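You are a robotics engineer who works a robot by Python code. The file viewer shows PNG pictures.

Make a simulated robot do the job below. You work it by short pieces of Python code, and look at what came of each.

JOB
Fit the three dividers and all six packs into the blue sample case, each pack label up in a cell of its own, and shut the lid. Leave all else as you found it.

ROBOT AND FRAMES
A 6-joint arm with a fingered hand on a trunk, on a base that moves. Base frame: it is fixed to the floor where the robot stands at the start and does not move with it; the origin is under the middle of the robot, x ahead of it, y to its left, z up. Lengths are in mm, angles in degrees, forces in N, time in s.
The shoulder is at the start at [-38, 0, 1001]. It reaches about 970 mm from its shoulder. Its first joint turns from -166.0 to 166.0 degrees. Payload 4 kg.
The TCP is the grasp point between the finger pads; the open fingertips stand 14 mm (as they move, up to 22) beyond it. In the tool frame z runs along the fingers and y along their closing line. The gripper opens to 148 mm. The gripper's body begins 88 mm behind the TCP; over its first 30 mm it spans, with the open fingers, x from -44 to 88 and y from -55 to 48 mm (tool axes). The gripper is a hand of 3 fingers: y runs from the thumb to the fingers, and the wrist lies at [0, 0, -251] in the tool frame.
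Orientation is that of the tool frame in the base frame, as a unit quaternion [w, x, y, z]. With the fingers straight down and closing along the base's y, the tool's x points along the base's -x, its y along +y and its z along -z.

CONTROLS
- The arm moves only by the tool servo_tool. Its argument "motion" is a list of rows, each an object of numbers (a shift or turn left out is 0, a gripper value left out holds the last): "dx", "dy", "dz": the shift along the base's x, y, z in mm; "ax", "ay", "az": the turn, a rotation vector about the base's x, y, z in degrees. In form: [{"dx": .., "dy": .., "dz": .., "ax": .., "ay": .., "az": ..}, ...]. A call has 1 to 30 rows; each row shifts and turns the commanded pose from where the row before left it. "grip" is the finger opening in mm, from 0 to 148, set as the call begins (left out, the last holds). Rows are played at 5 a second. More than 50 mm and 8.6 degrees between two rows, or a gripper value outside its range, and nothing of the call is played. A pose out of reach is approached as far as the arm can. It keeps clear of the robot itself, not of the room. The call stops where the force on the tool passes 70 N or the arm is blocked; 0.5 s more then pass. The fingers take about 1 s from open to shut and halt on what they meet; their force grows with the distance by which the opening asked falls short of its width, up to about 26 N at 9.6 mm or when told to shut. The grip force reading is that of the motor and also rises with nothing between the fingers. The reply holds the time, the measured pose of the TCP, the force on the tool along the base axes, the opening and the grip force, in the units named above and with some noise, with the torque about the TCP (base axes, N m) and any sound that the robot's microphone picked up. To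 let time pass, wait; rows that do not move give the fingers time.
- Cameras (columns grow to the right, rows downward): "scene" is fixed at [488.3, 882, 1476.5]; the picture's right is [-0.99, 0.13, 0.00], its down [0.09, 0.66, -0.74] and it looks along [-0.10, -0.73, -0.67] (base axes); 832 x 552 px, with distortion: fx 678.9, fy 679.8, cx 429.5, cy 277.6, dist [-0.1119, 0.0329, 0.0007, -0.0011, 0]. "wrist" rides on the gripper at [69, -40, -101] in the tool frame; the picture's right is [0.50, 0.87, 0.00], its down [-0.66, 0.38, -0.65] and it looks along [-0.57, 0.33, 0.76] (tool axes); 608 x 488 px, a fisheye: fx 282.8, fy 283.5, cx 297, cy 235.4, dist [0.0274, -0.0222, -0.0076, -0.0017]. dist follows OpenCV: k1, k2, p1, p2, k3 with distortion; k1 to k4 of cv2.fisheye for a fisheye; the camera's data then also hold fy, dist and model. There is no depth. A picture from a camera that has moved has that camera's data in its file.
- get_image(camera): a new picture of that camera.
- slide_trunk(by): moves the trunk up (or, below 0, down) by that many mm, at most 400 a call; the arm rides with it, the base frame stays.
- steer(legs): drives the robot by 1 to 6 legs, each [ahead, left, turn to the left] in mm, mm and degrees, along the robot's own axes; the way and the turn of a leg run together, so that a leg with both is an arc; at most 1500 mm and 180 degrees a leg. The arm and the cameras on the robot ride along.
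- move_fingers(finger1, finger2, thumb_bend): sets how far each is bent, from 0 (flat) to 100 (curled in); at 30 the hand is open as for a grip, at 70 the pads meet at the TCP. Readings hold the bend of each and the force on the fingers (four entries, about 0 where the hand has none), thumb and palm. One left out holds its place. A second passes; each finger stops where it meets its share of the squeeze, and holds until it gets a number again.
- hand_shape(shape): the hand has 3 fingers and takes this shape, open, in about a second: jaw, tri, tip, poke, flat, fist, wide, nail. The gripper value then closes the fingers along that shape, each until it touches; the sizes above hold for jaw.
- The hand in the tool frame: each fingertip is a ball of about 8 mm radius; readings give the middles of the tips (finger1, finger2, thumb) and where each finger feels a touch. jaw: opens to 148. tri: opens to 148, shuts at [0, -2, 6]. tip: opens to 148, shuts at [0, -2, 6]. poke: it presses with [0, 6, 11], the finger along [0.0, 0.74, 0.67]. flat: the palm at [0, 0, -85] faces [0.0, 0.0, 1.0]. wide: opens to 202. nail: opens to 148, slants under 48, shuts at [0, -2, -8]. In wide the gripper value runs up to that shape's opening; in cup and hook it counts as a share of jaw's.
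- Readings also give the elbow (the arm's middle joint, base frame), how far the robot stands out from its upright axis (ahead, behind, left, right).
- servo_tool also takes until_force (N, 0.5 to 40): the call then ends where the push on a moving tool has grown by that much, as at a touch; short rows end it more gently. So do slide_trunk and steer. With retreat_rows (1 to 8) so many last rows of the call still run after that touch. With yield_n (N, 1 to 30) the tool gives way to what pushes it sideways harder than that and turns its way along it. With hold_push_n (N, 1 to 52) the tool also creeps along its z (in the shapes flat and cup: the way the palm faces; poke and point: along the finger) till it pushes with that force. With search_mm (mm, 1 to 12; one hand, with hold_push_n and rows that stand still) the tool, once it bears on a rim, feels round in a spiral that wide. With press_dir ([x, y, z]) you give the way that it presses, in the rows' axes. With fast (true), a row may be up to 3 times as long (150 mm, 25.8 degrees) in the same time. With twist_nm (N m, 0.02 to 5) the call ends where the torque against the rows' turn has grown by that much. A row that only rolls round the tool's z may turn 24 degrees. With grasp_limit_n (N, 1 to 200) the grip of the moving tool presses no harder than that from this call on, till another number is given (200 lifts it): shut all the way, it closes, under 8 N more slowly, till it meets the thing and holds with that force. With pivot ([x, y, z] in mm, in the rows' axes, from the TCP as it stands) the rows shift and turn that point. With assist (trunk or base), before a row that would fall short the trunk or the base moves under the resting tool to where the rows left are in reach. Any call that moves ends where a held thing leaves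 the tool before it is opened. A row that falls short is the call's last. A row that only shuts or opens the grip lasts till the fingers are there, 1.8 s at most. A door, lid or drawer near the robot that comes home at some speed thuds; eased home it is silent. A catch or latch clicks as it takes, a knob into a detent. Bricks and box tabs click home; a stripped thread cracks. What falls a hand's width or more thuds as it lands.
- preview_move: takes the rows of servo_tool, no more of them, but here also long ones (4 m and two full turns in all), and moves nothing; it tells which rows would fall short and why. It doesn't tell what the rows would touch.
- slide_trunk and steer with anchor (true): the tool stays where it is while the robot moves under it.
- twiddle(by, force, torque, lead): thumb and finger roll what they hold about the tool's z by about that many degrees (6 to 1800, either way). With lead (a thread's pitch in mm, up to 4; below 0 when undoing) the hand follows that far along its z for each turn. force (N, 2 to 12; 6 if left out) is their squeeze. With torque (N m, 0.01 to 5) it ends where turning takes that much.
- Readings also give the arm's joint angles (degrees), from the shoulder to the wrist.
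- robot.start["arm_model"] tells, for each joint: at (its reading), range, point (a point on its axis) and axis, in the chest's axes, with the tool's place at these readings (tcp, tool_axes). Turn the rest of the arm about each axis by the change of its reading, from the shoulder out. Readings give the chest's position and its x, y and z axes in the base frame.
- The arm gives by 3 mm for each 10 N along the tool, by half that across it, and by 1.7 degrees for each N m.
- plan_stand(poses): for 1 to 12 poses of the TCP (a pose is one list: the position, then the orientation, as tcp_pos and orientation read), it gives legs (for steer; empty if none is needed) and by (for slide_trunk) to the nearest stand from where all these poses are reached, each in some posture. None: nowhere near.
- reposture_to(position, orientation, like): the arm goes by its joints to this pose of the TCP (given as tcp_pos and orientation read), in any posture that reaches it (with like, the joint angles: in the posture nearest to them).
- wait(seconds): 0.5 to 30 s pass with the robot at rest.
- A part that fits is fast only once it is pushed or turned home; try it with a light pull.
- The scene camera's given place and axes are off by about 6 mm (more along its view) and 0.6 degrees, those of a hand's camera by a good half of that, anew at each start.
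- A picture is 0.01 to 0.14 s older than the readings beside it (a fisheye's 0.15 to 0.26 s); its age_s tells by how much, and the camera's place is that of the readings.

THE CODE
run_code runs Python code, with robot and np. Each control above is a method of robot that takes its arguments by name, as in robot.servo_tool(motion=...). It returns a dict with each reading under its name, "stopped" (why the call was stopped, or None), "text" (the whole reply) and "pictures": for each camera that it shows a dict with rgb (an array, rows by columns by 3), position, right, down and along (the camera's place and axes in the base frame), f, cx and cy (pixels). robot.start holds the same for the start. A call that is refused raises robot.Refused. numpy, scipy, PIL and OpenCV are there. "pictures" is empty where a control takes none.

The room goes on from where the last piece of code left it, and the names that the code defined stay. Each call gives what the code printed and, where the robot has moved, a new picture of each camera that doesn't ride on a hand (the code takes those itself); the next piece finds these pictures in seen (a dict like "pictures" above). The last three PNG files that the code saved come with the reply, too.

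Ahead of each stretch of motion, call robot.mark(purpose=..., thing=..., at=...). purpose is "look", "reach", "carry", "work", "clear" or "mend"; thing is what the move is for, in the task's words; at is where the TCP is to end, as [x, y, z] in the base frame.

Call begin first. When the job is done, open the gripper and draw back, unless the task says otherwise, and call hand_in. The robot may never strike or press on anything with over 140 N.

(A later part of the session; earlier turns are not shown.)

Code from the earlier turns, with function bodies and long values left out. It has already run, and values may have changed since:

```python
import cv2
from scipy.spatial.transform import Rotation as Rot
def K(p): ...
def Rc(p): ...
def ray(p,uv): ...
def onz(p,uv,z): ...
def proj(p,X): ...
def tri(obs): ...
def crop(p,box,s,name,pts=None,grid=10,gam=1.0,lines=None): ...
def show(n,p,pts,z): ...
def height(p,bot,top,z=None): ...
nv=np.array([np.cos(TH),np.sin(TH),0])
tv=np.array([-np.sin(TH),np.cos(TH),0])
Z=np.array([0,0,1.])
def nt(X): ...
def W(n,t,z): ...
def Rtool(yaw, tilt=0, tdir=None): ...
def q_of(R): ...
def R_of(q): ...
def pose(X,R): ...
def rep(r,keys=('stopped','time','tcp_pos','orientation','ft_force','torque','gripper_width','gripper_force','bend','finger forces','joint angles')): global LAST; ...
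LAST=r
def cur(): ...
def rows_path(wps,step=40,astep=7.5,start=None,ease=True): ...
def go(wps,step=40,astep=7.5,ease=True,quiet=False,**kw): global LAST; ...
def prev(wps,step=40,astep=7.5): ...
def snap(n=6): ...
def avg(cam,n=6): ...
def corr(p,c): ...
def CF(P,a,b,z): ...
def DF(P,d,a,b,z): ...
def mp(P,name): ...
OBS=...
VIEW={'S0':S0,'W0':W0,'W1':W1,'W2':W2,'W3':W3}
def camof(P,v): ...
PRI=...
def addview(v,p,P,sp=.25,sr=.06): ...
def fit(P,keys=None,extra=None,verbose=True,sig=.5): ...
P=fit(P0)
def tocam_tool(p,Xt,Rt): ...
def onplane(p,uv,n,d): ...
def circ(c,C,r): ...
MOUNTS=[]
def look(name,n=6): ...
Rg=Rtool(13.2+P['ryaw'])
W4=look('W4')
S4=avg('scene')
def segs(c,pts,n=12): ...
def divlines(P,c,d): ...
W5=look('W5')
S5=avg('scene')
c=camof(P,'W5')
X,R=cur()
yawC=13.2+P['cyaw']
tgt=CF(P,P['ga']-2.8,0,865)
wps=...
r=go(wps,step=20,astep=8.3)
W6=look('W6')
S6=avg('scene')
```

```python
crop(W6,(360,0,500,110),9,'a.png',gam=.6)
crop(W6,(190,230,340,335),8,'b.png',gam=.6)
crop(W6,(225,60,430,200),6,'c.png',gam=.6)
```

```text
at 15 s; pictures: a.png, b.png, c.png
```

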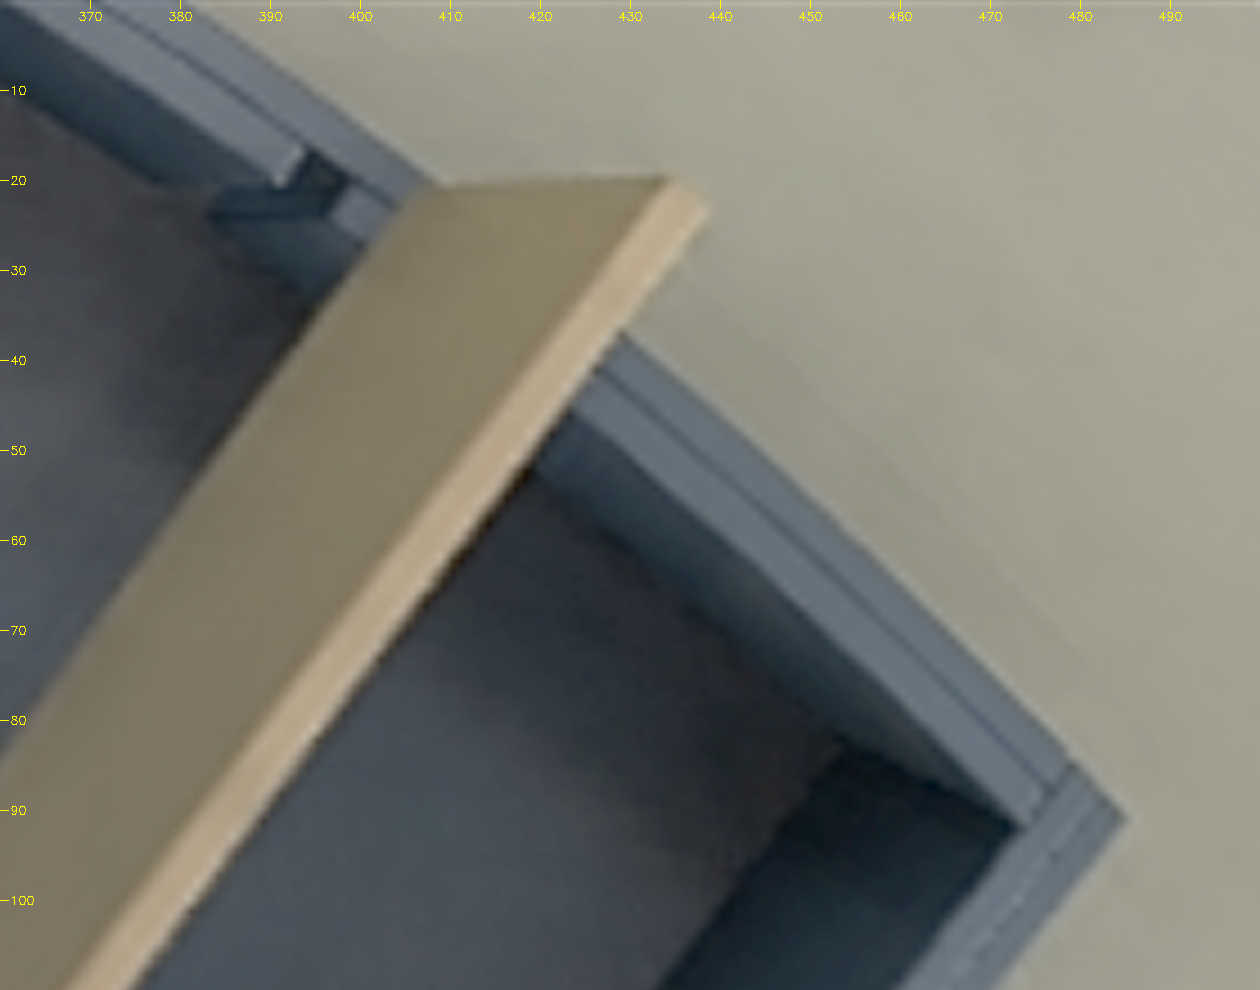

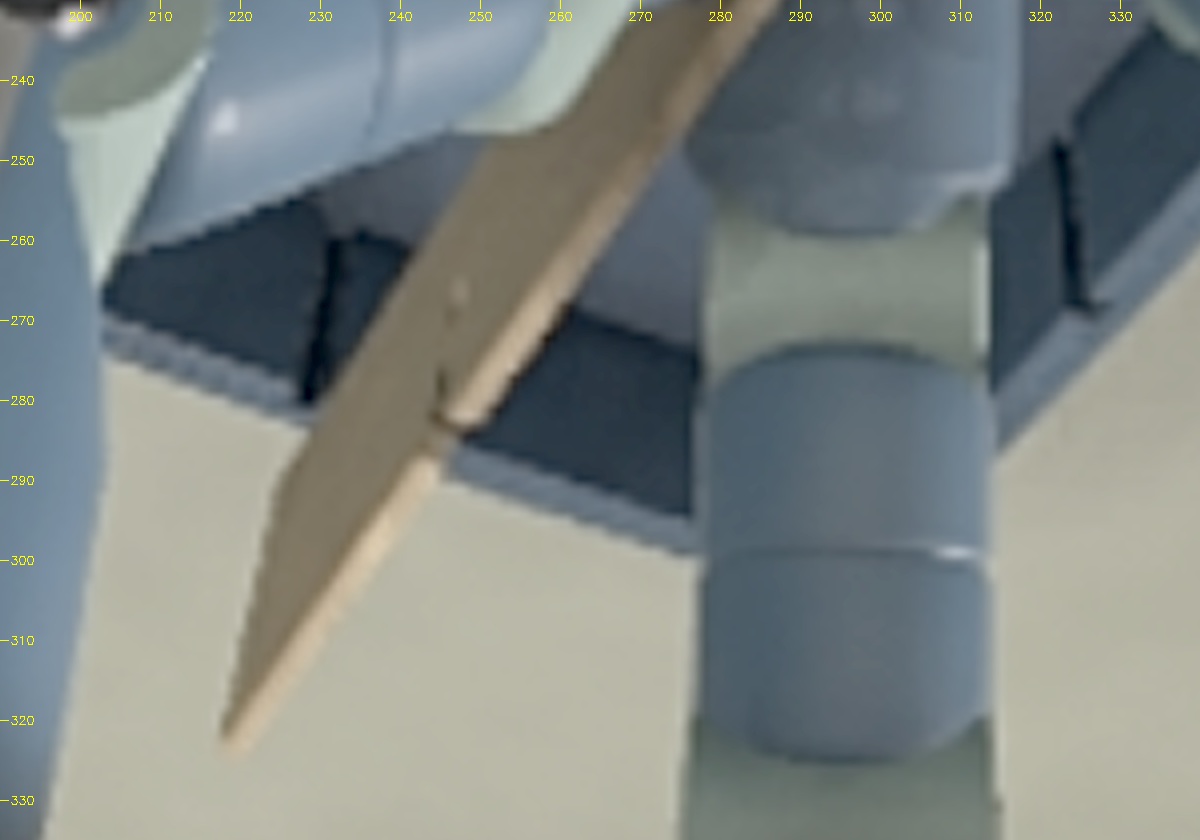

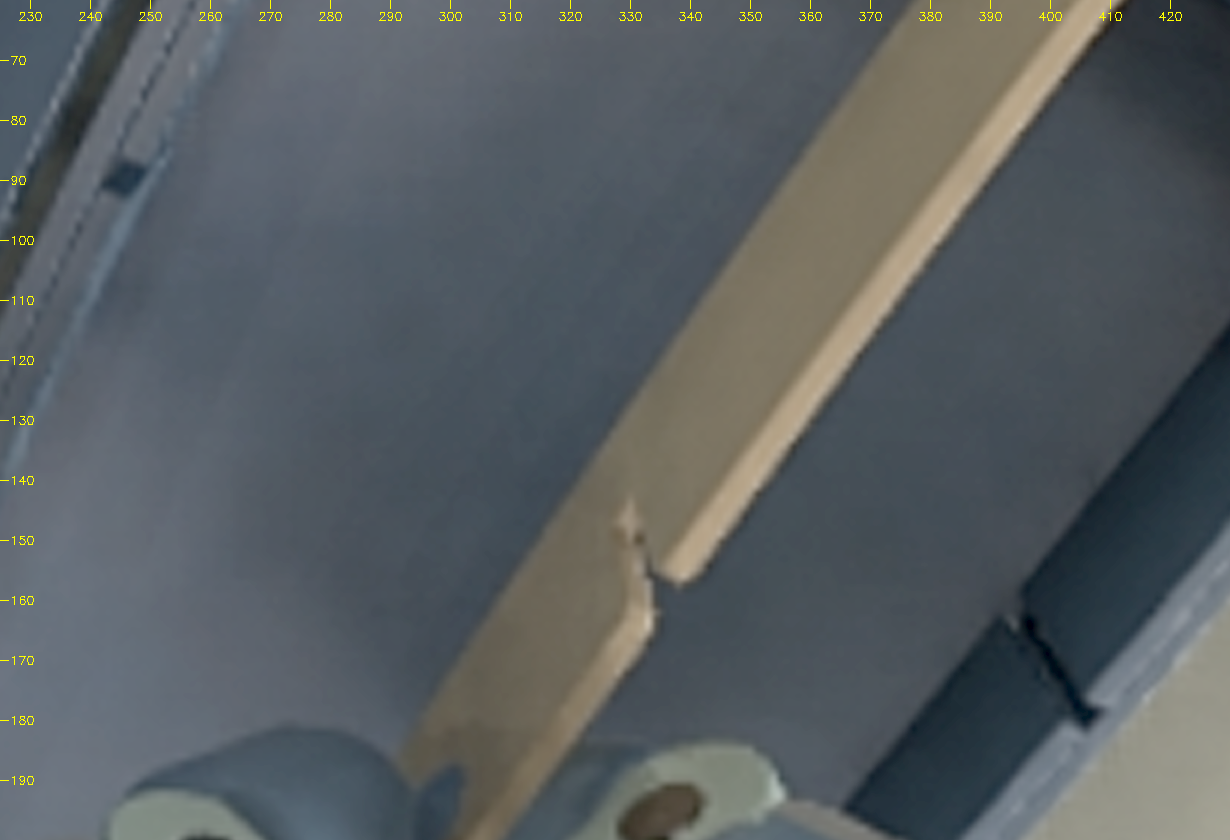

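```python
from scipy.ndimage import map_coordinates
def finger_mask(p):
    # rough: pixels of the hand in a wrist picture (near-closed fingers)
    m=np.zeros(p['rgb'].shape[:2],np.uint8)
    if p['model']!='fisheye': return m
    yy,xx=np.mgrid[:488,:608];m[np.hypot(xx-297,yy-235)>300]=1
    return m
EOBS={}   # view -> list of (edgefun, s array, uv array, normal array, sigma)
def measure(P,v,ef,s0=0.05,s1=0.95,rng=2.5,step=4,minc=6,excl=None,pol=None):
    c=camof(P,v);A,B=ef(P)
    ss=np.linspace(s0,s1,200);uv=proj(c,A+ss[:,None]*(B-A))
    d=np.r_[0,np.cumsum(np.linalg.norm(np.diff(uv,axis=0),axis=1))]
    s=np.interp(np.linspace(0,d[-1],max(2,int(d[-1]/step)+1)),d,ss)
    u=proj(c,A+s[:,None]*(B-A));u2=proj(c,A+(s[:,None]+1e-3)*(B-A));T=u2-u;T/=np.linalg.norm(T,axis=1)[:,None];N=np.c_[-T[:,1],T[:,0]]
    im=VIEW[v].setdefault('lin',(VIEW[v]['rgb']/255.)**1.5*255);H,Wd=im.shape[:2]
    o=np.arange(-rng-1,rng+1.01,0.125);out=[]
    for si,ui,ti,ni in zip(s,u,T,N):
        if not(4<ui[0]<Wd-5 and 4<ui[1]<H-5): continue
        if c['model']=='fisheye' and np.hypot(ui[0]-297,ui[1]-235)>302: continue
        if excl is not None and any(cv2.pointPolygonTest(np.array(e,np.float32),(float(ui[0]),float(ui[1])),True)>-3 for e in excl): continue
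        G=ui+o[:,None,None]*ni+np.arange(-2,2.1,1)[None,:,None]*ti
        pr=np.stack([map_coordinates(im[...,k],[G[...,1],G[...,0]],order=1).mean(1) for k in range(3)],1)
        g=pr[12:]-pr[:-12];oo=o[6:-6];m=np.linalg.norm(g,axis=1)/1.732
        k=np.argmax(m)
        if m[k]<minc or k<2 or k>len(m)-3: continue
        w=np.clip(m-0.6*m[k],0,None);w[np.abs(oo-oo[k])>1.3]=0
        out.append((si,ui+ni*(w@oo/w.sum()),ni))
    if len(out)<2: return None
    return (ef,np.array([x[0] for x in out]),np.array([x[1] for x in out]),np.array([x[2] for x in out]))
def eres(Q,views=None,sig=.35):
    o=[]
    for v,L in EOBS.items():
        if views is not None and v not in views: continue
        if not L: continue
        c=camof(Q,v);Xs=[]
        for ef,s,uv,N in L:
            A,B=ef(Q);Xs.append(A+s[:,None]*(B-A))
        u=proj(c,np.concatenate(Xs))
        wt=np.concatenate([np.full(len(e[1]),min(1,np.sqrt(8/len(e[1])))) for e in L])
        o.append(((u-np.concatenate([e[2] for e in L]))*np.concatenate([e[3] for e in L])).sum(1)/sig*wt)
    return np.concatenate(o) if o else np.zeros(0)
def E(a,b):
    f=lambda P:(mp(P,a),mp(P,b));f.nm=a+'-'+b;return f
# held plate in the tool frame: h{x,y,z} centre of top edge, h{r,p,w} angles
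def HP(P,v,k,bx,by,bz,L):
    p=VIEW[v];Rh=Rot.from_euler('xyz',[P[k+'r'],P[k+'p'],P[k+'w']],degrees=True).as_matrix()
    loc=np.array([P[k+'x'],P[k+'y'],P[k+'z']])+Rh@np.array([bx*L/2,by*P['dth']/2,bz*(P['dz1']-P['dz0'])])
    X,R=toolof(P,v);return X+R@loc
MP=np.array([68.6,-39.6,-101.4]);_a=np.radians(40.8);_h=np.array([-np.sqrt(3)/2,.5,0])
MR=np.array([[.5,np.sqrt(3)/2,0],np.cos(_a)*_h-np.sin(_a)*Z,np.sin(_a)*_h+np.cos(_a)*Z])
print(np.mean([m[0] for m in MOUNTS],0).round(2).tolist(),np.mean([m[1] for m in MOUNTS],0).round(4).tolist(),MR.round(4).tolist())
def toolof(P,v):
    c=camof(P,v);m=corr(dict(position=MP,right=MR[0],down=MR[1],along=MR[2]),[P[f'w{i}'] for i in range(6)])
    R=Rc(c).T@Rc(m);return c['position']-R@m['position'],R
def HE(v,k,a,b,Lk):
    f=lambda P:(HP(P,v,k,*a,P[Lk]),HP(P,v,k,*b,P[Lk]));f.nm=f'{k}{a}{b}';return f
for v in('W4','W5','W6'): print(v,toolof(P,v)[0],VIEW[v]['tcp'])
P.update(hx=0,hy=-3.3,hz=0,hr=0,hp=0,hw=0,gw=3.0)
PRI.update(hr=(0,2),hp=(0,1.5),hw=(0,1),hz=(0,1),hy=(-2.6,1),hx=(0,2),gw=(3,.5))
mp_old=mp
def mp(P,name):
    if name.startswith('gc_'):
        # groove corner: gc_R_sa_sd_z ; gc_1F_sb_sd_z
        k=name.split('_');s=float(k[2]);d=float(k[3]);z=P['zr'] if k[4]=='t' else P['zf']
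        if k[1] in 'RL': return CF(P,P['ga']+s*P['gw']/2,(1 if k[1]=='L' else -1)*(P['Li']/2+d*P['gd']),z)
        return CF(P,(1 if k[1][1]=='B' else -1)*(P['Wi']/2+d*P['gd']),P['gb'+k[1][0]]+s*P['gw']/2,z)
    if name.startswith('H:'):
        _,v,k,Lk,a=name.split(':');return HP(P,v,k,*eval(a),P[Lk])
    return mp_old(P,name)
OBS['W6']={'it_FR':(473,92),'ot_FR':(485,90.8),'ib_FR':(453.5,82.8),'gc_R_1_0_t':(391.3,20.7),'gc_R_1_1_t':(394.3,16.5),'gc_R_-1_1_t':(399.3,20.2),'gc_R_-1_0_t':(396.3,24),'gc_R_-1_0_b':(382.7,24),
 'g_1B':(245.5,89.7),'g_1F':(406.3,179.5),'g_2F':(325.5,268.5),'g_L':(229,279.7),
 'H:W6:h:LL:(1,-1,0)':(434.5,19.5),'H:W6:h:LL:(1,1,0)':(439,23.2),'H:W6:h:LL:(1,-1,1)':(406.5,20.7),'H:W6:h:LL:(-1,0,0)':(219,323.3),'H:W6:h:LL:(-1,-1,1)':(225.3,289.5)}
VIEW['S6']=S6
OBS['S6']={'H:W6:h:LL:(-1,0,1)':(322.5,455)}
P=fit(P)
```

```text
[68.94, -40.27, -100.74] [[0.499, 0.8666, -0.0006], [-0.6557, 0.3772, -0.6541], [-0.5666, 0.3268, 0.7564]] [[0.5, 0.866, 0.0], [-0.6556, 0.3785, -0.6534], [-0.5659, 0.3267, 0.757]]
W4 [440.9 331.3 849.2] [441.7 331.5 848.6]
W5 [438.4 330.1 830.1] [439.5 330.4 831.7]
W6 [573.1 364.2 863.3] [572.9 365.  864.1]
cn=635.68(0.30) ct=223.59(0.29) cyaw=0.59(0.13) Li=198.59(0.48) Wi=97.82(0.33) tw=5.70(0.14) zr=824.23(1.30) zt=796.52(1.35) zf=801.44(1.39) ga=7.97(0.18) gb1=-34.51(0.25) gb2=52.21(0.28) gd=3.13(0.20) ryaw=0.54(0.16) Ln=500.58(0.31) Lt=222.14(0.34) LL=202.71(0.61) s1n=430.63(0.34) s1t=221.54(0.35) s2n=465.55(0.39) s2t=222.11(0.36) sL=103.07(0.38) dz1=829.28(1.27) dz0=799.67(1.33) dth=2.15(0.21) nb1=-51.16(0.54) nb2=34.88(0.38) s1yaw=0.60(0.20) s2yaw=0.66(0.33) w0=2.72(0.41) w1=-1.53(0.90) w2=0.59(0.99) w3=-0.12(0.10) w4=-0.25(0.09) w5=0.27(0.11) s0=-0.81(2.55) s1=4.15(2.72) s2=2.17(1.94) s3=-0.40(0.17) s4=-0.24(0.17) s5=-0.40(0.14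) redx=351.03(0.53) redy=409.15(0.46) redz=803.24(1.54) greenx=348.47(0.64) greeny=553.03(0.62) greenz=803.42(1.45) hx=1.20(0.60) hy=-1.64(0.47) hz=-0.27(0.97) hr=-1.22(0.53) hp=-0.09(0.58) hw=0.32(0.24) gw=2.87(0.22)
S0 rms 0.45 {'ib_FR': 1.1, 'L_n1': 1.2} 
W3 rms 0.48 {} [np.float64(-0.07), np.float64(-0.09), np.float64(-0.1), np.float64(0.02), np.float64(0.0), np.float64(-0.04)]
W2 rms 0.56 {'g_L': 1.1} [np.float64(0.06), np.float64(0.2), np.float64(0.38), np.float64(-0.07), np.float64(0.01), np.float64(0.0)]
W1 rms 0.59 {'L_n1': 1.3} [np.float64(0.05), np.float64(-0.08), np.float64(-0.15), np.float64(0.04), np.float64(-0.04), np.float64(0.03)]
W0 rms 0.56 {'ot_FL': 1.4} [np.float64(0.77), np.float64(-0.75), np.float64(-1.09), np.float64(-0.02), np.float64(0.1), np.float64(0.05)]
W6 rms 0.48 {} [np.float64(0.02), np.float64(0.01), np.float64(-0.02), np.float64(-0.01), np.float64(0.01), np.float64(0.01)]
S6 rms 0.26 {}
at 15 s; pictures: none, as the robot has not moved
```

```python
MP=np.array([68.8,-39.9,-101.0])
for k in list(PRI):
    if k[0]=='W' and k[-2]=='d' and not k.startswith('W0'): PRI[k]=(0,.45 if int(k[-1])<3 else .1)
FING=[[(105,390),(112,355),(150,235),(152,208),(190,200),(235,197),(240,185),(275,176),(295,190),(296,215),(265,246),(245,248),(205,265),(203,290),(190,385)],
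[(295,190),(320,176),(360,178),(385,200),(420,203),(432,235),(472,355),(480,400),(390,380),(374,260),(335,232),(300,225)],
[(275,222),(318,222),(318,380),(273,380)],[(85,488),(90,400),(290,372),(500,400),(500,488)]]
FING24=[[(105,390),(110,355),(128,235),(130,200),(160,194),(212,186),(222,176),(255,167),(274,185),(274,205),(235,237),(180,254),(186,385)],
[(310,190),(325,165),(380,165),(400,190),(440,195),(452,235),(476,355),(480,400),(395,380),(394,248),(355,217),(320,212)],
[(272,222),(314,222),(316,380),(271,380)],FING[3]]
FING17=[[(105,390),(110,355),(135,235),(138,203),(165,196),(220,188),(230,179),(260,171),(280,188),(280,207),(242,240),(184,256),(188,385)],
[(302,190),(318,171),(372,171),(395,193),(432,196),(444,235),(474,355),(480,400),(393,380),(388,250),(350,221),(312,216)],
[(272,219),(314,219),(316,380),(271,380)],FING[3]]
def hull(c,pts):
    pts=np.array(pts);al=np.concatenate([np.linspace(a,b,10) for a in pts for b in pts])
    return cv2.convexHull(proj(c,al).astype(np.float32)).reshape(-1,2)
def heldhull(P,v,k,Lk): return hull(camof(P,v),[HP(P,v,k,a,b,c_,P[Lk]) for a in(-1,1) for b in(-1,1) for c_ in(0,1)])
def addedges(P,v,edges,excl=None,reset=False,**kw):
    if reset or v not in EOBS: EOBS[v]=[]
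    for e in edges:
        k=dict(kw)
        if isinstance(e,tuple): k.update(s0=e[1],s1=e[2]);e=e[0]
        m=measure(P,v,e,excl=excl,**k)
        if m: EOBS[v].append(m)
def RE(d,a,b):
    def f(P):
        L=P['LL'] if d=='L' else P['sL']
        return tuple(DF(P,d,q[0]*P['dth']/2,q[1]*L/2,P['dz1'] if q[2] else P['dz0']) for q in(a,b))
    f.nm=f'{d}{a}{b}';return f
def heldedges(v,k,Lk): return [HE(v,k,(-1,1,0),(1,1,0),Lk),HE(v,k,(-1,-1,0),(1,-1,0),Lk),HE(v,k,(-1,-1,1),(1,-1,1),Lk),(HE(v,k,(1,-1,0),(1,-1,1),Lk),.15,.85),(HE(v,k,(-1,-1,0),(-1,-1,1),Lk),.15,.85)]
def alledges(P):
    addedges(P,'W6',[E('it_FR','it_BR'),E('ot_FR','ot_BR'),E('it_FR','it_FL'),E('ot_FR','ot_FL'),E('ib_FR','ib_FL'),E('it_FL','it_BL'),E('ot_FL','ot_BL'),E('ib_FL','ib_BL')],FING+[heldhull(P,'W6','h','LL')],reset=True,rng=1.8)
    addedges(P,'W6',heldedges('W6','h','LL'),FING,rng=1.5)
    for v,F in(('W3',FING24),('W4',FING17),('W5',FING)):
        addedges(P,v,[E('ob_FR','ob_FL'),(E('ob_FL','ot_FL'),.15,.85),(E('ob_FR','ot_FR'),.15,.85),E('ot_FL','ot_BL'),E('ot_FR','ot_BR'),E('it_FR','it_BR'),E('it_FL','it_BL'),(E('ib_FR','ib_BR'),.35,.95),(E('it_FR','it_FL'),.01,.1)],F,reset=True,rng=2)
        e=[RE('s1',(-1,-1,1),(-1,1,1)),RE('s1',(1,-1,1),(1,1,1)),(RE('s1',(1,1,0),(1,1,1)),.15,.85),(RE('s1',(1,-1,0),(1,1,0)),.87,.98),RE('s2',(-1,-1,1),(-1,1,1)),RE('s2',(1,-1,1),(1,1,1))]
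        if v!='W5': e+=[RE('L',(1,-1,1),(1,1,1)),(RE('L',(-1,-1,1),(-1,1,1)),.7,.97),(RE('L',(-1,-1,0),(-1,1,0)),.72,.97),(RE('L',(-1,1,0),(-1,1,1)),.15,.85),(RE('L',(-1,-1,0),(-1,-1,1)),.15,.85)]
        addedges(P,v,e,F,rng=1.8)
    addedges(P,'S0',[E('ot_FR','ot_FL'),E('ot_FR','ot_BR'),E('ob_FL','ob_BL'),E('ot_FL','ot_BL'),E('it_FR','it_BR'),E('it_FR','it_FL'),E('ib_FR','ib_BR'),E('ib_FR','ib_FL')],reset=True,rng=1.3)
def showedges(P,v,box,s,name):
    c=camof(P,v);L=[];pts=[]
    for ef,ss,uv,N in EOBS[v]:
        A,B=ef(P);L.append(segs(c,[A,B],30));pts+=list(uv)
    crop(VIEW[v],box,s,name,pts=pts,lines=L,gam=.7,grid=20)
def erep(P,v):
    c=camof(P,v)
    for ef,s,uv,N in EOBS[v]:
        A,B=ef(P);r=((proj(c,A+s[:,None]*(B-A))-uv)*N).sum(1);print('  ',v,ef.nm,len(s),'%.2f +- %.2f'%(np.median(r),r.std()))
for it in range(3):
    alledges(P);P=fit(P,extra=eres,verbose=(it==2))
erep(P,'W6');erep(P,'W4');erep(P,'S0')
def incase(P,X):
    d=nt(X)-[P['cn'],P['ct'],0];y=np.radians(P['cyaw'])
    return np.stack([d[...,0]*np.cos(y)+d[...,1]*np.sin(y),-d[...,0]*np.sin(y)+d[...,1]*np.cos(y),d[...,2]],-1)
for bx in(1,-1):
    for bz in(0,1): print(bx,bz,(incase(P,HP(P,'W6','h',bx,0,bz,P['LL']))-[P['ga'],0,P['zr']]).round(2).tolist())
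showedges(P,'W6',(190,0,500,340),3.8,'a.png')
cs=camof(P,'S6')
crop(S6,(280,335,340,470),9,'b.png',gam=.7,lines=[segs(cs,[HP(P,'W6','h',a,0,b,P['LL']) for a,b in[(1,0),(-1,0),(-1,1)]])]+[segs(cs,[mp(P,f'gc_L_{a}_{b}_t') for a,b in[(1,0),(1,1),(-1,1),(-1,0)]])])
```

```text
cn=635.27(0.39) ct=223.59(0.38) cyaw=0.73(0.14) Li=198.76(0.48) Wi=97.97(0.30) tw=5.64(0.04) zr=824.31(1.18) zt=795.90(1.20) zf=800.69(1.20) ga=7.96(0.17) gb1=-34.20(0.23) gb2=52.27(0.26) gd=2.82(0.17) ryaw=0.71(0.15) Ln=500.77(0.33) Lt=222.39(0.36) LL=202.40(0.60) s1n=430.88(0.37) s1t=221.36(0.40) s2n=465.85(0.33) s2t=221.70(0.40) sL=103.31(0.36) dz1=829.44(1.15) dz0=799.53(1.19) dth=1.94(0.03) nb1=-51.63(0.55) nb2=34.38(0.36) s1yaw=0.63(0.15) s2yaw=0.67(0.16) w0=2.77(0.40) w1=-0.48(0.79) w2=0.87(0.91) w3=0.09(0.07) w4=-0.23(0.10) w5=0.10(0.12) s0=0.16(2.12) s1=4.55(1.88) s2=4.02(2.08) s3=-0.39(0.11) s4=-0.33(0.15) s5=-0.47(0.13) redx=351.13(0.56) redy=408.86(0.52) redz=803.27(1.47) greenx=348.29(0.69) greeny=552.49(0.69) greenz=803.51(1.36) hx=1.34(0.53) hy=-1.55(0.39) hz=-0.26(0.96) hr=-0.61(0.24) hp=-0.34(0.42) hw=0.33(0.20) gw=2.90(0.21)
S0 rms 0.57 {'ib_FR': 1.3, 'L_n1': 1.5} 
W3 rms 0.74 {'g_R': 1.1, 's1_t+': 1.4, 's1_b+_f': 1.1} [np.float64(0.05), np.float64(-0.19), np.float64(0.0), np.float64(0.01), np.float64(-0.03), np.float64(-0.12)]
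W2 rms 0.58 {} [np.float64(0.15), np.float64(0.14), np.float64(0.73), np.float64(-0.08), np.float64(-0.05), np.float64(0.06)]
W1 rms 0.56 {'L_n1': 1.3} [np.float64(0.17), np.float64(-0.11), np.float64(-0.25), np.float64(0.05), np.float64(-0.06), np.float64(0.12)]
W0 rms 0.64 {'ot_FL': 1.4} [np.float64(0.38), np.float64(-0.26), np.float64(-1.44), np.float64(-0.02), np.float64(0.08), np.float64(0.11)]
W6 rms 0.54 {} [np.float64(0.01), np.float64(-0.11), np.float64(0.07), np.float64(-0.01), np.float64(0.08), np.float64(0.02)]
S6 rms 0.50 {} 
   W6 it_FR-it_BR 24 -0.06 +- 0.12
   W6 ot_FR-ot_BR 23 -0.06 +- 0.07
   W6 it_FR-it_FL 40 0.30 +- 0.10
   W6 ot_FR-ot_FL 42 -0.17 +- 0.24
   W6 ib_FR-ib_FL 26 -0.07 +- 0.08
   W6 it_FL-it_BL 11 -0.13 +- 0.05
   W6 ot_FL-ot_BL 11 0.15 +- 0.10
   W6 ib_FL-ib_BL 3 0.05 +- 0.07
   W6 h(-1, 1, 0)(1, 1, 0) 52 -0.05 +- 0.19
   W6 h(-1, -1, 0)(1, -1, 0) 61 -0.10 +- 0.14
   W6 h(-1, -1, 1)(1, -1, 1) 53 -0.05 +- 0.17
   W6 h(1, -1, 0)(1, -1, 1) 5 -0.16 +- 0.14
   W6 h(-1, -1, 0)(-1, -1, 1) 7 0.20 +- 0.04
   W4 ob_FR-ob_FL 44 0.00 +- 0.05
   W4 ob_FL-ot_FL 6 -0.07 +- 0.04
   W4 ot_FL-ot_BL 24 0.05 +- 0.04
   W4 ot_FR-ot_BR 17 -0.09 +- 0.09
   W4 it_FR-it_BR 16 0.02 +- 0.12
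   W4 it_FL-it_BL 21 -0.07 +- 0.12
   W4 ib_FR-ib_BR 8 0.03 +- 0.10
   W4 it_FR-it_FL 5 0.05 +- 0.07
   W4 s1(-1, -1, 1)(-1, 1, 1) 40 0.12 +- 0.08
   W4 s1(1, -1, 1)(1, 1, 1) 40 -0.01 +- 0.06
   W4 s1(1, 1, 0)(1, 1, 1) 4 0.01 +- 0.25
   W4 s1(1, -1, 0)(1, 1, 0) 6 -0.07 +- 0.04
   W4 s2(-1, -1, 1)(-1, 1, 1) 30 -0.05 +- 0.08
   W4 s2(1, -1, 1)(1, 1, 1) 29 0.00 +- 0.06
   W4 L(1, -1, 1)(1, 1, 1) 65 0.13 +- 0.27
   W4 L(-1, -1, 1)(-1, 1, 1) 31 -0.01 +- 0.04
   W4 L(-1, -1, 0)(-1, 1, 0) 22 -0.07 +- 0.09
   W4 L(-1, 1, 0)(-1, 1, 1) 4 0.09 +- 0.65
   W4 L(-1, -1, 0)(-1, -1, 1) 3 0.99 +- 0.59
   S0 ot_FR-ot_FL 30 -0.03 +- 0.16
   S0 ot_FR-ot_BR 20 -0.10 +- 0.07
   S0 ob_FL-ob_BL 23 0.01 +- 0.06
   S0 ot_FL-ot_BL 23 0.04 +- 0.07
   S0 it_FR-it_BR 17 0.07 +- 0.07
   S0 it_FR-it_FL 29 0.25 +- 0.08
   S0 ib_FR-ib_BR 15 -0.01 +- 0.10
   S0 ib_FR-ib_FL 25 -0.11 +- 0.09
1 0 [-2.6, -102.43, 38.65]
1 1 [-2.94, -102.15, 8.75]
-1 0 [0.54, 99.94, 40.48]
-1 1 [0.2, 100.22, 10.58]
at 15 s; pictures: a.png, b.png
```

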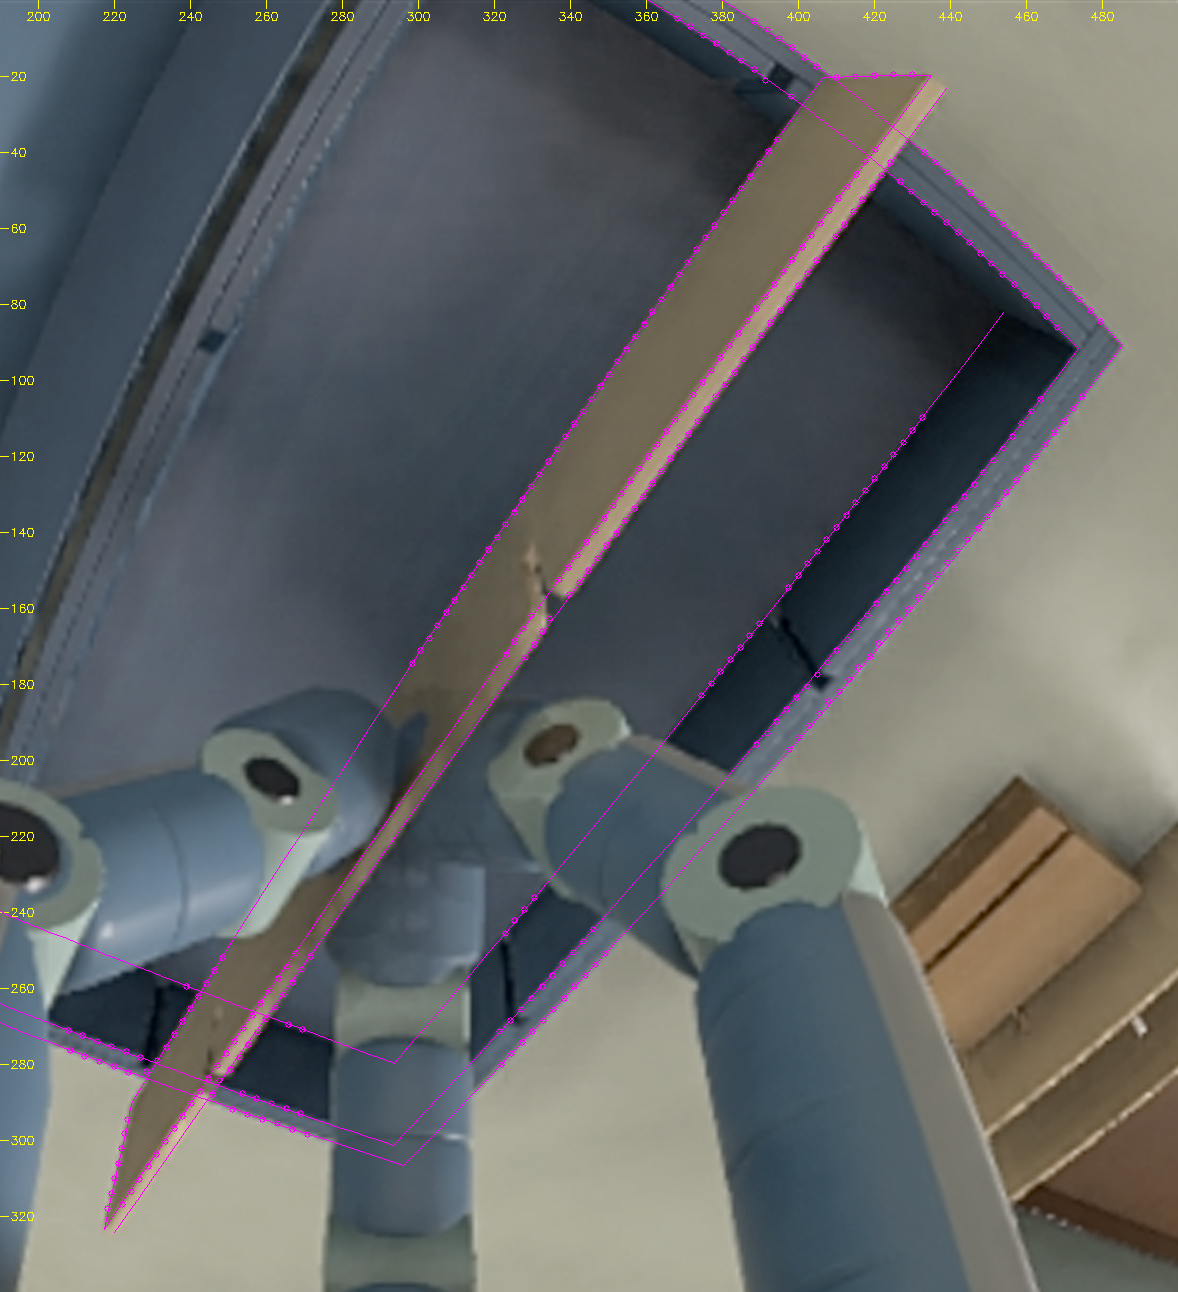

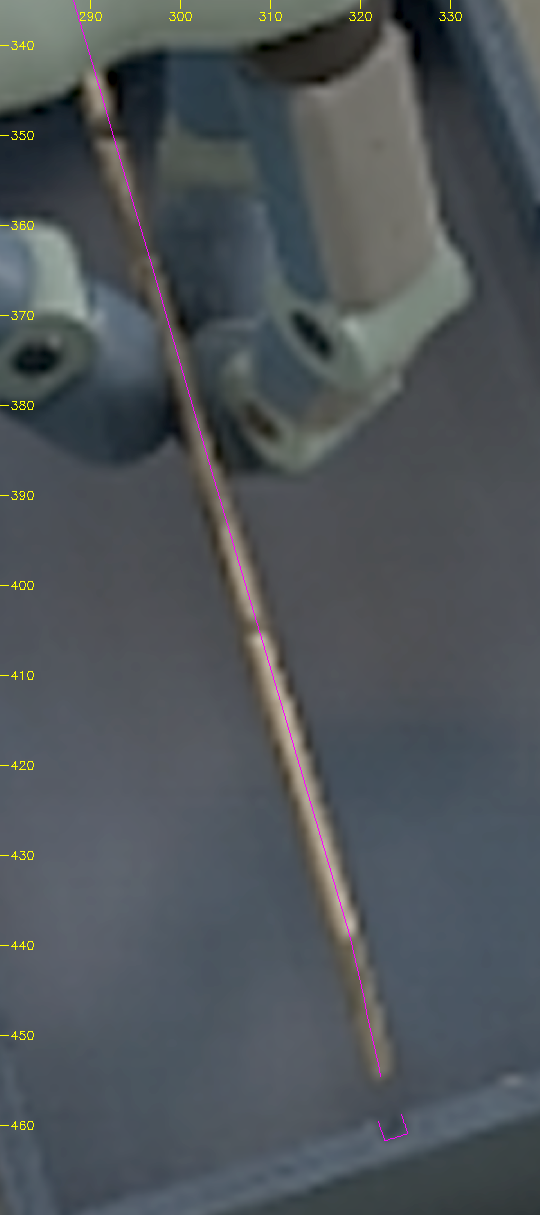

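```python
def ridge(P,v,ef,s0,s1,rng=3,step=3):
    c=camof(P,v);A,B=ef(P);n=int(np.linalg.norm(proj(c,A+s0*(B-A))-proj(c,A+s1*(B-A)))/step)+2
    s=np.linspace(s0,s1,n);u=proj(c,A+s[:,None]*(B-A));T=u[-1]-u[0];T/=np.linalg.norm(T);N=np.array([-T[1],T[0]])
    im=(VIEW[v]['rgb'][...,0]/255.)**1.5*255;o=np.arange(-rng,rng+.01,.125);out=[]
    for si,ui in zip(s,u):
        G=ui+o[:,None,None]*N+np.arange(-1.5,1.6,1)[None,:,None]*T
        pr=map_coordinates(im,[G[...,1],G[...,0]],order=3).mean(1);w=np.clip(pr-(0.6*pr.max()+0.4*pr.min()),0,None)
        out.append(ui+N*(w@o/w.sum()))
    return (ef,s,np.array(out),np.tile(N,(n,1)))
def top_ridges(P,sv,v,k): 
    ef=HE(v,k,(1,0,0),(-1,0,0),'LL');EOBS[sv]=[ridge(P,sv,ef,.13,.3),ridge(P,sv,ef,.6,.72),ridge(P,sv,ef,.78,.97)]
top_ridges(P,'S6','W6','h');erep(P,'S6')
P=fit(P,extra=eres,verbose=False);erep(P,'S6')
def heldrep(P,v,k):
    o={}
    for bx in(1,-1):
        for bz in(0,1):
            o[bx,bz]=incase(P,HP(P,v,k,bx,0,bz,P['LL']))-[P['ga'],0,P['zr']];print(bx,bz,o[bx,bz].round(2).tolist())
    return o
o=heldrep(P,'W6','h')
def cdir(P): y=np.radians(P['cyaw']);return nv*np.cos(y)+tv*np.sin(y),-nv*np.sin(y)+tv*np.cos(y)
def delta(d,rv,n=1,still=2,**kw):
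    global LAST
    rows=[dict(zip(('dx','dy','dz','ax','ay','az'),[float(x)/n for x in list(d)+list(rv)])) for i in range(n)]+[{'dz':0}]*still
    r=robot.servo_tool(motion=rows,**kw);rep(r);return r
av,bv=cdir(P)
mid=(o[1,1]+o[-1,1])/2;dd=o[-1,1]-o[1,1]
rv=np.degrees(dd[0]/dd[1])*Z-np.degrees(dd[2]/dd[1])*av
d=-mid[0]*av-mid[1]*bv+(3.0-mid[2])*Z
print(d.round(2).tolist(),rv.round(2).tolist())
r=delta(d,rv,2)
W7=look('W7');S7=avg('scene');VIEW['S7']=S7
crop(W7,(360,0,500,110),9,'a.png',gam=.6)
crop(W7,(190,230,340,335),8,'b.png',gam=.6)
crop(S7,(280,335,340,470),9,'c.png',gam=.7)
```

```text
S6 h(1, 0, 0)(-1, 0, 0) 8 -2.13 +- 0.79
   S6 h(1, 0, 0)(-1, 0, 0) 7 -0.15 +- 0.08
   S6 h(1, 0, 0)(-1, 0, 0) 11 -0.08 +- 0.05
   S6 h(1, 0, 0)(-1, 0, 0) 8 -1.10 +- 0.74
   S6 h(1, 0, 0)(-1, 0, 0) 7 0.22 +- 0.07
   S6 h(1, 0, 0)(-1, 0, 0) 11 -0.05 +- 0.10
1 0 [-0.99, -100.9, 42.95]
1 1 [-1.62, -101.3, 13.06]
-1 0 [0.41, 101.01, 40.27]
-1 1 [-0.22, 100.62, 10.38]
[0.81, 0.55, -8.72] [0.74, 0.18, 0.4]
{'stopped': None, 'time': 15.9, 'tcp_pos': [573.3, 363.7, 855.1], 'orientation': [-0.005, 0.787, -0.616, -0.003], 'ft_force': [-0.8, 0.9, -0.5], 'torque': [-0.05, 0.01, -0.01], 'gripper_width': 0.0, 'gripper_force': 26.0, 'bend': [71.0, 71.0, 70.0], 'finger forces': [0.0, 0.0, 0.0, 0.1, 26.1, 0.1], 'joint angles': [-17.0, 15.5, 0.0, 107.7, -3.9, 45.7, -161.1]}
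  nt [641.2 223.2 855.1]
at 16 s; pictures: scene, a.png, b.png, c.png
```

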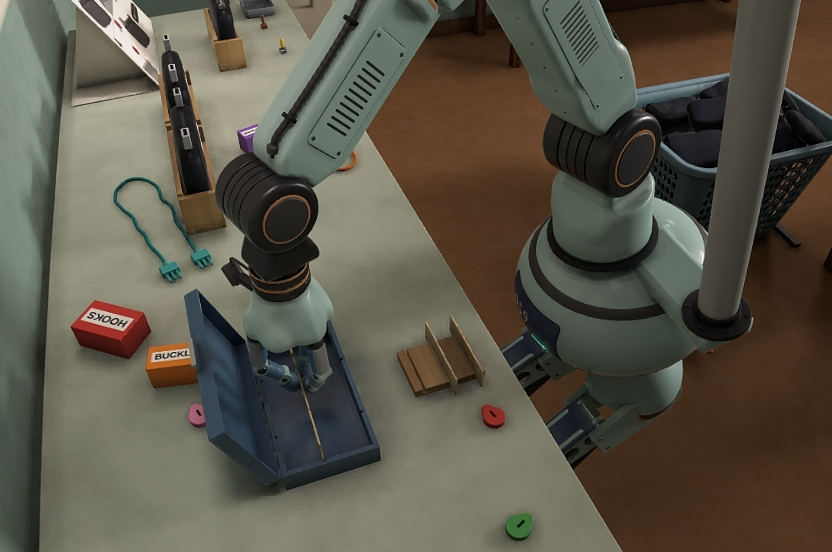

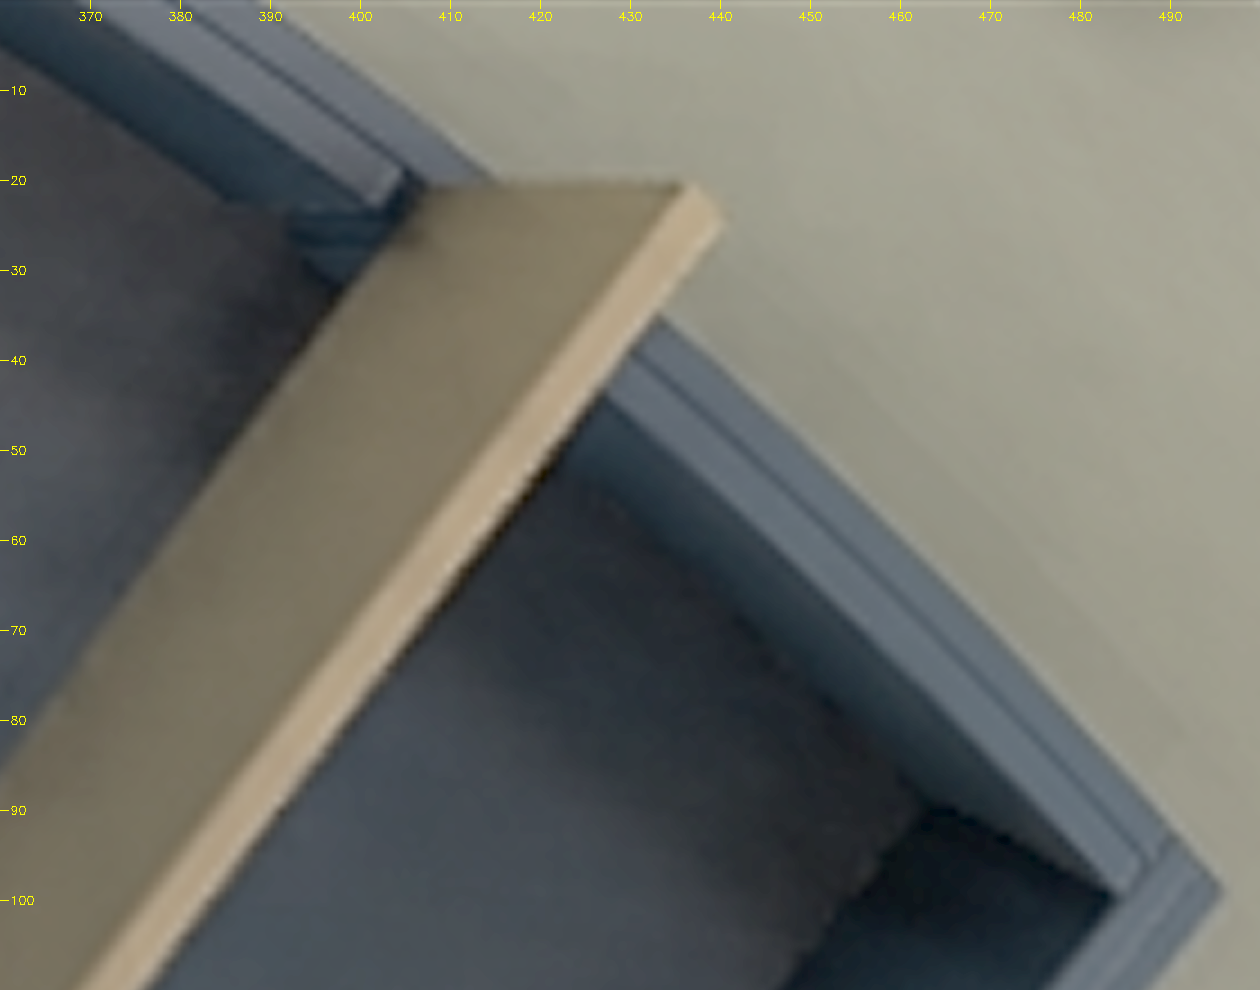

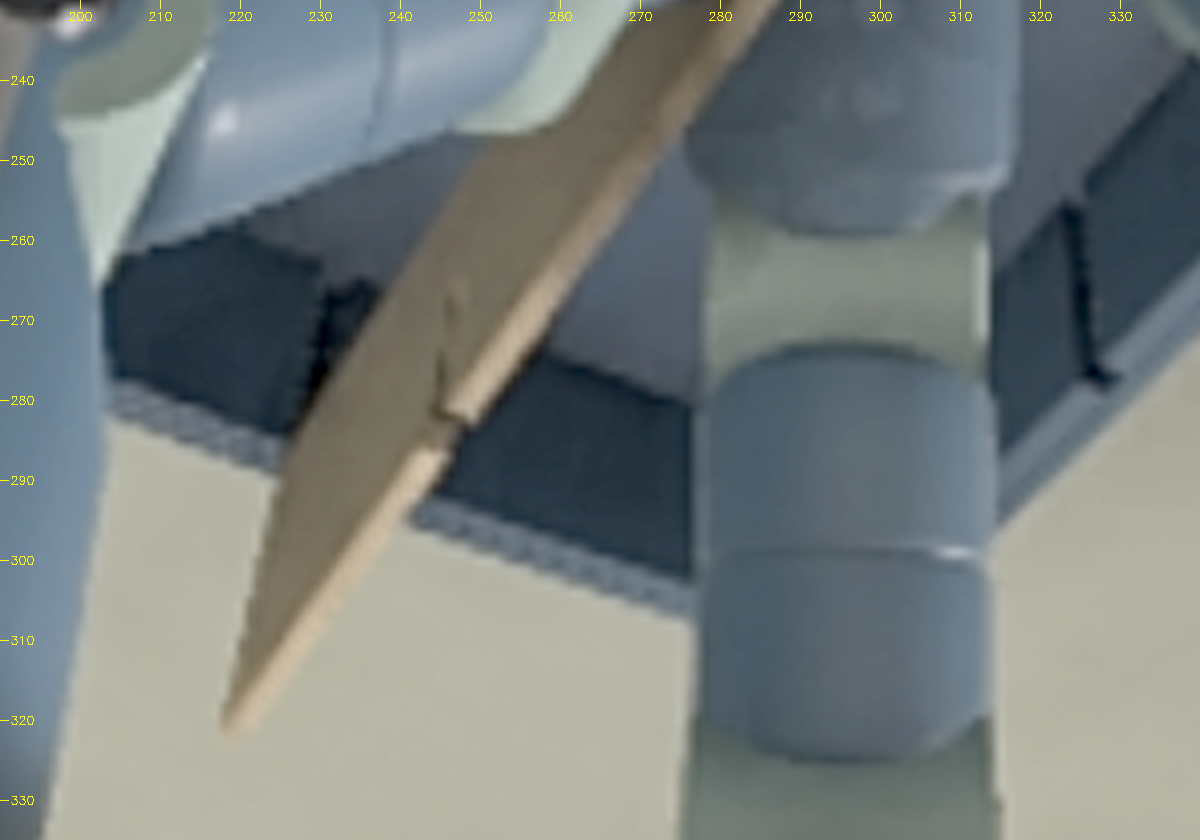

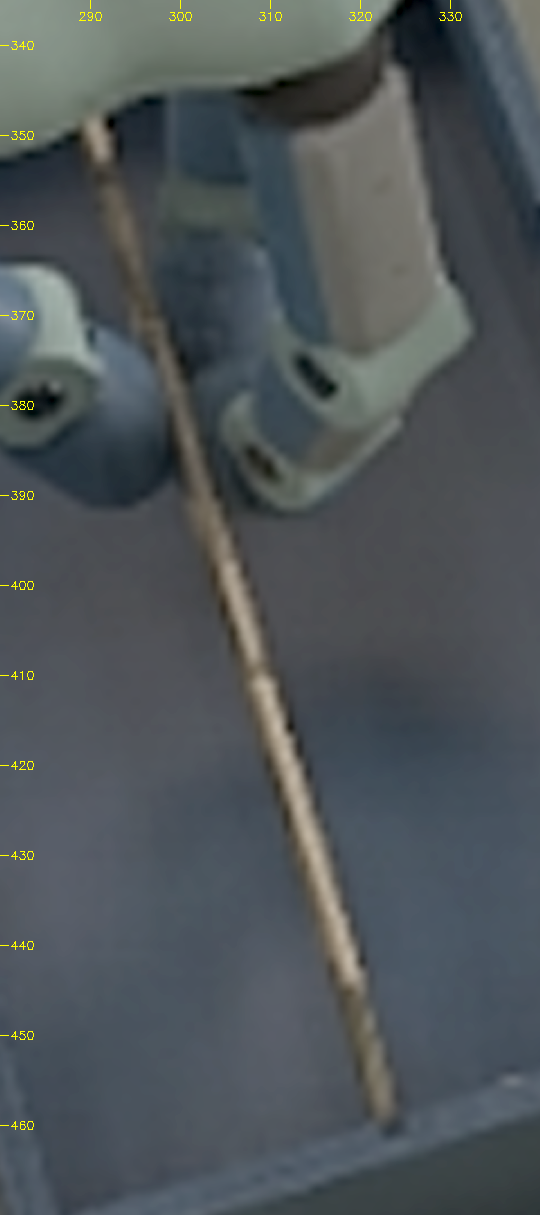

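```python
def top_ridges(P,sv,v,k): 
    ef=HE(v,k,(1,0,0),(-1,0,0),'LL');EOBS[sv]=[ridge(P,sv,ef,.275,.33,rng=2.5),ridge(P,sv,ef,.6,.72),ridge(P,sv,ef,.78,.97)]
top_ridges(P,'S6','W6','h')
P.update(hp=-.3,hy=-1.5,hw=.3,hr=-.6)
for a in 'xyzrpw': P['j'+a]=P['h'+a];PRI['j'+a]=PRI['h'+a]
OBS['W7']={'it_FR':(484,99.8),'ot_FR':(496,98.7),'ib_FR':(463.5,89.5),'gc_R_1_0_t':(401.8,23),'gc_R_1_1_t':(404.8,18.8),'gc_R_-1_0_b':(391.7,26.5),'g_2F':(327.5,277),
 'H:W7:j:LL:(1,-1,0)':(436.3,20.3),'H:W7:j:LL:(1,1,0)':(440.8,24.5),'H:W7:j:LL:(1,-1,1)':(407.3,21),'H:W7:j:LL:(-1,0,0)':(219,321.8)}
def case_edges_in(P,v,k,Lk='LL',extra=[]):
    addedges(P,v,[E('it_FR','it_BR'),E('ot_FR','ot_BR'),E('it_FR','it_FL'),E('ot_FR','ot_FL'),E('ib_FR','ib_FL'),E('it_FL','it_BL'),E('ot_FL','ot_BL'),E('ib_FL','ib_BL')],FING+[heldhull(P,v,k,Lk)]+extra,reset=True,rng=1.8)
    addedges(P,v,heldedges(v,k,Lk),FING,rng=1.5)
def tie(Q): return np.r_[eres(Q),(Q['jx']-Q['hx'])/.2,(Q['jy']-Q['hy'])/.15,(Q['jz']-Q['hz'])/.15]
P=fit(P,extra=tie,verbose=False)
for it in range(2):
    alledges(P);case_edges_in(P,'W7','j');top_ridges(P,'S6','W6','h');top_ridges(P,'S7','W7','j');P=fit(P,extra=tie,verbose=it==1)
erep(P,'S6');erep(P,'S7');erep(P,'W7')
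heldrep(P,'W6','h');o=heldrep(P,'W7','j')
c=camof(P,'W7')
crop(W7,(380,5,450,50),16,'a.png',gam=.6,lines=[segs(c,[mp(P,f'gc_R_{a}_{b}_t') for a,b in[(1,0),(1,1),(-1,1),(-1,0)]]),segs(c,[HP(P,'W7','j',a,b,cc,P['LL']) for a,b,cc in[(.8,-1,1),(1,-1,1),(1,1,1),(.8,1,1)]])])
```

```text
cn=635.32(0.28) ct=223.63(0.27) cyaw=0.73(0.13) Li=198.86(0.45) Wi=98.05(0.29) tw=5.62(0.04) zr=823.85(0.83) zt=795.44(0.85) zf=800.21(0.84) ga=8.03(0.15) gb1=-34.19(0.23) gb2=52.24(0.24) gd=2.75(0.14) ryaw=0.72(0.14) Ln=500.74(0.27) Lt=222.47(0.31) LL=202.28(0.56) s1n=430.85(0.35) s1t=221.38(0.37) s2n=465.81(0.30) s2t=221.73(0.37) sL=103.28(0.35) dz1=829.00(0.81) dz0=799.12(0.85) dth=1.94(0.03) nb1=-51.69(0.55) nb2=34.31(0.36) s1yaw=0.64(0.14) s2yaw=0.68(0.15) w0=2.62(0.37) w1=-0.80(0.56) w2=1.21(0.69) w3=0.10(0.06) w4=-0.19(0.09) w5=0.12(0.11) s0=0.14(1.76) s1=4.89(1.75) s2=4.09(1.87) s3=-0.39(0.11) s4=-0.32(0.13) s5=-0.46(0.11) redx=351.11(0.54) redy=408.88(0.49) redz=802.79(1.19) greenx=348.26(0.65) greeny=552.57(0.64) greenz=803.03(1.06) hx=1.11(0.37) hy=-1.76(0.27) hz=-0.16(0.70) hr=-0.74(0.18) hp=-0.05(0.25) hw=0.22(0.15) gw=2.98(0.17) jx=1.13(0.38) jy=-1.70(0.27) jz=-0.16(0.70) jr=-0.65(0.18) jp=0.50(0.27) jw=0.38(0.15)
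S0 rms 0.56 {'ib_FR': 1.3, 'L_n1': 1.5} 
W3 rms 0.75 {'g_R': 1.0, 's1_t+': 1.5, 's1_b+_f': 1.1} [np.float64(0.07), np.float64(-0.16), np.float64(-0.02), np.float64(0.0), np.float64(-0.05), np.float64(-0.12)]
W2 rms 0.58 {} [np.float64(0.13), np.float64(0.16), np.float64(0.66), np.float64(-0.1), np.float64(-0.06), np.float64(0.05)]
W1 rms 0.56 {'L_n1': 1.2} [np.float64(0.16), np.float64(-0.08), np.float64(-0.3), np.float64(0.03), np.float64(-0.08), np.float64(0.11)]
W0 rms 0.64 {'ot_FL': 1.4} [np.float64(0.3), np.float64(-0.17), np.float64(-1.55), np.float64(-0.03), np.float64(0.07), np.float64(0.1)]
W6 rms 0.55 {} [np.float64(-0.11), np.float64(-0.04), np.float64(-0.0), np.float64(-0.03), np.float64(0.09), np.float64(0.03)]
S6 rms 0.46 {} 
W7 rms 0.68 {'ib_FR': 1.2, 'H:W7:j:LL:(1,-1,1)': 1.2} [np.float64(0.06), np.float64(-0.05), np.float64(0.07), np.float64(0.02), np.float64(0.03), np.float64(0.01)]
   S6 h(1, 0, 0)(-1, 0, 0) 4 -0.17 +- 0.13
   S6 h(1, 0, 0)(-1, 0, 0) 7 0.00 +- 0.07
   S6 h(1, 0, 0)(-1, 0, 0) 11 0.02 +- 0.05
   S7 j(1, 0, 0)(-1, 0, 0) 4 0.16 +- 0.32
   S7 j(1, 0, 0)(-1, 0, 0) 7 0.07 +- 0.12
   S7 j(1, 0, 0)(-1, 0, 0) 11 -0.03 +- 0.05
   W7 it_FR-it_BR 27 -0.01 +- 0.09
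   W7 ot_FR-ot_BR 26 -0.03 +- 0.05
   W7 it_FR-it_FL 38 0.27 +- 0.12
   W7 ot_FR-ot_FL 42 -0.13 +- 0.24
   W7 ib_FR-ib_FL 30 -0.06 +- 0.09
   W7 it_FL-it_BL 10 -0.11 +- 0.08
   W7 ot_FL-ot_BL 11 0.14 +- 0.04
   W7 ib_FL-ib_BL 4 -0.01 +- 0.10
   W7 j(-1, 1, 0)(1, 1, 0) 54 -0.03 +- 0.20
   W7 j(-1, -1, 0)(1, -1, 0) 62 -0.08 +- 0.23
   W7 j(-1, -1, 1)(1, -1, 1) 47 -0.06 +- 0.07
   W7 j(1, -1, 0)(1, -1, 1) 4 -0.25 +- 0.08
   W7 j(-1, -1, 0)(-1, -1, 1) 7 0.10 +- 0.05
1 0 [-2.24, -102.11, 39.62]
1 1 [-2.65, -101.98, 9.74]
-1 0 [0.51, 100.16, 40.45]
-1 1 [0.1, 100.29, 10.57]
1 0 [-0.2, -102.19, 31.76]
1 1 [-0.48, -102.12, 1.87]
-1 0 [0.97, 100.09, 32.17]
-1 1 [0.68, 100.16, 2.29]
at 16 s; pictures: a.png
```

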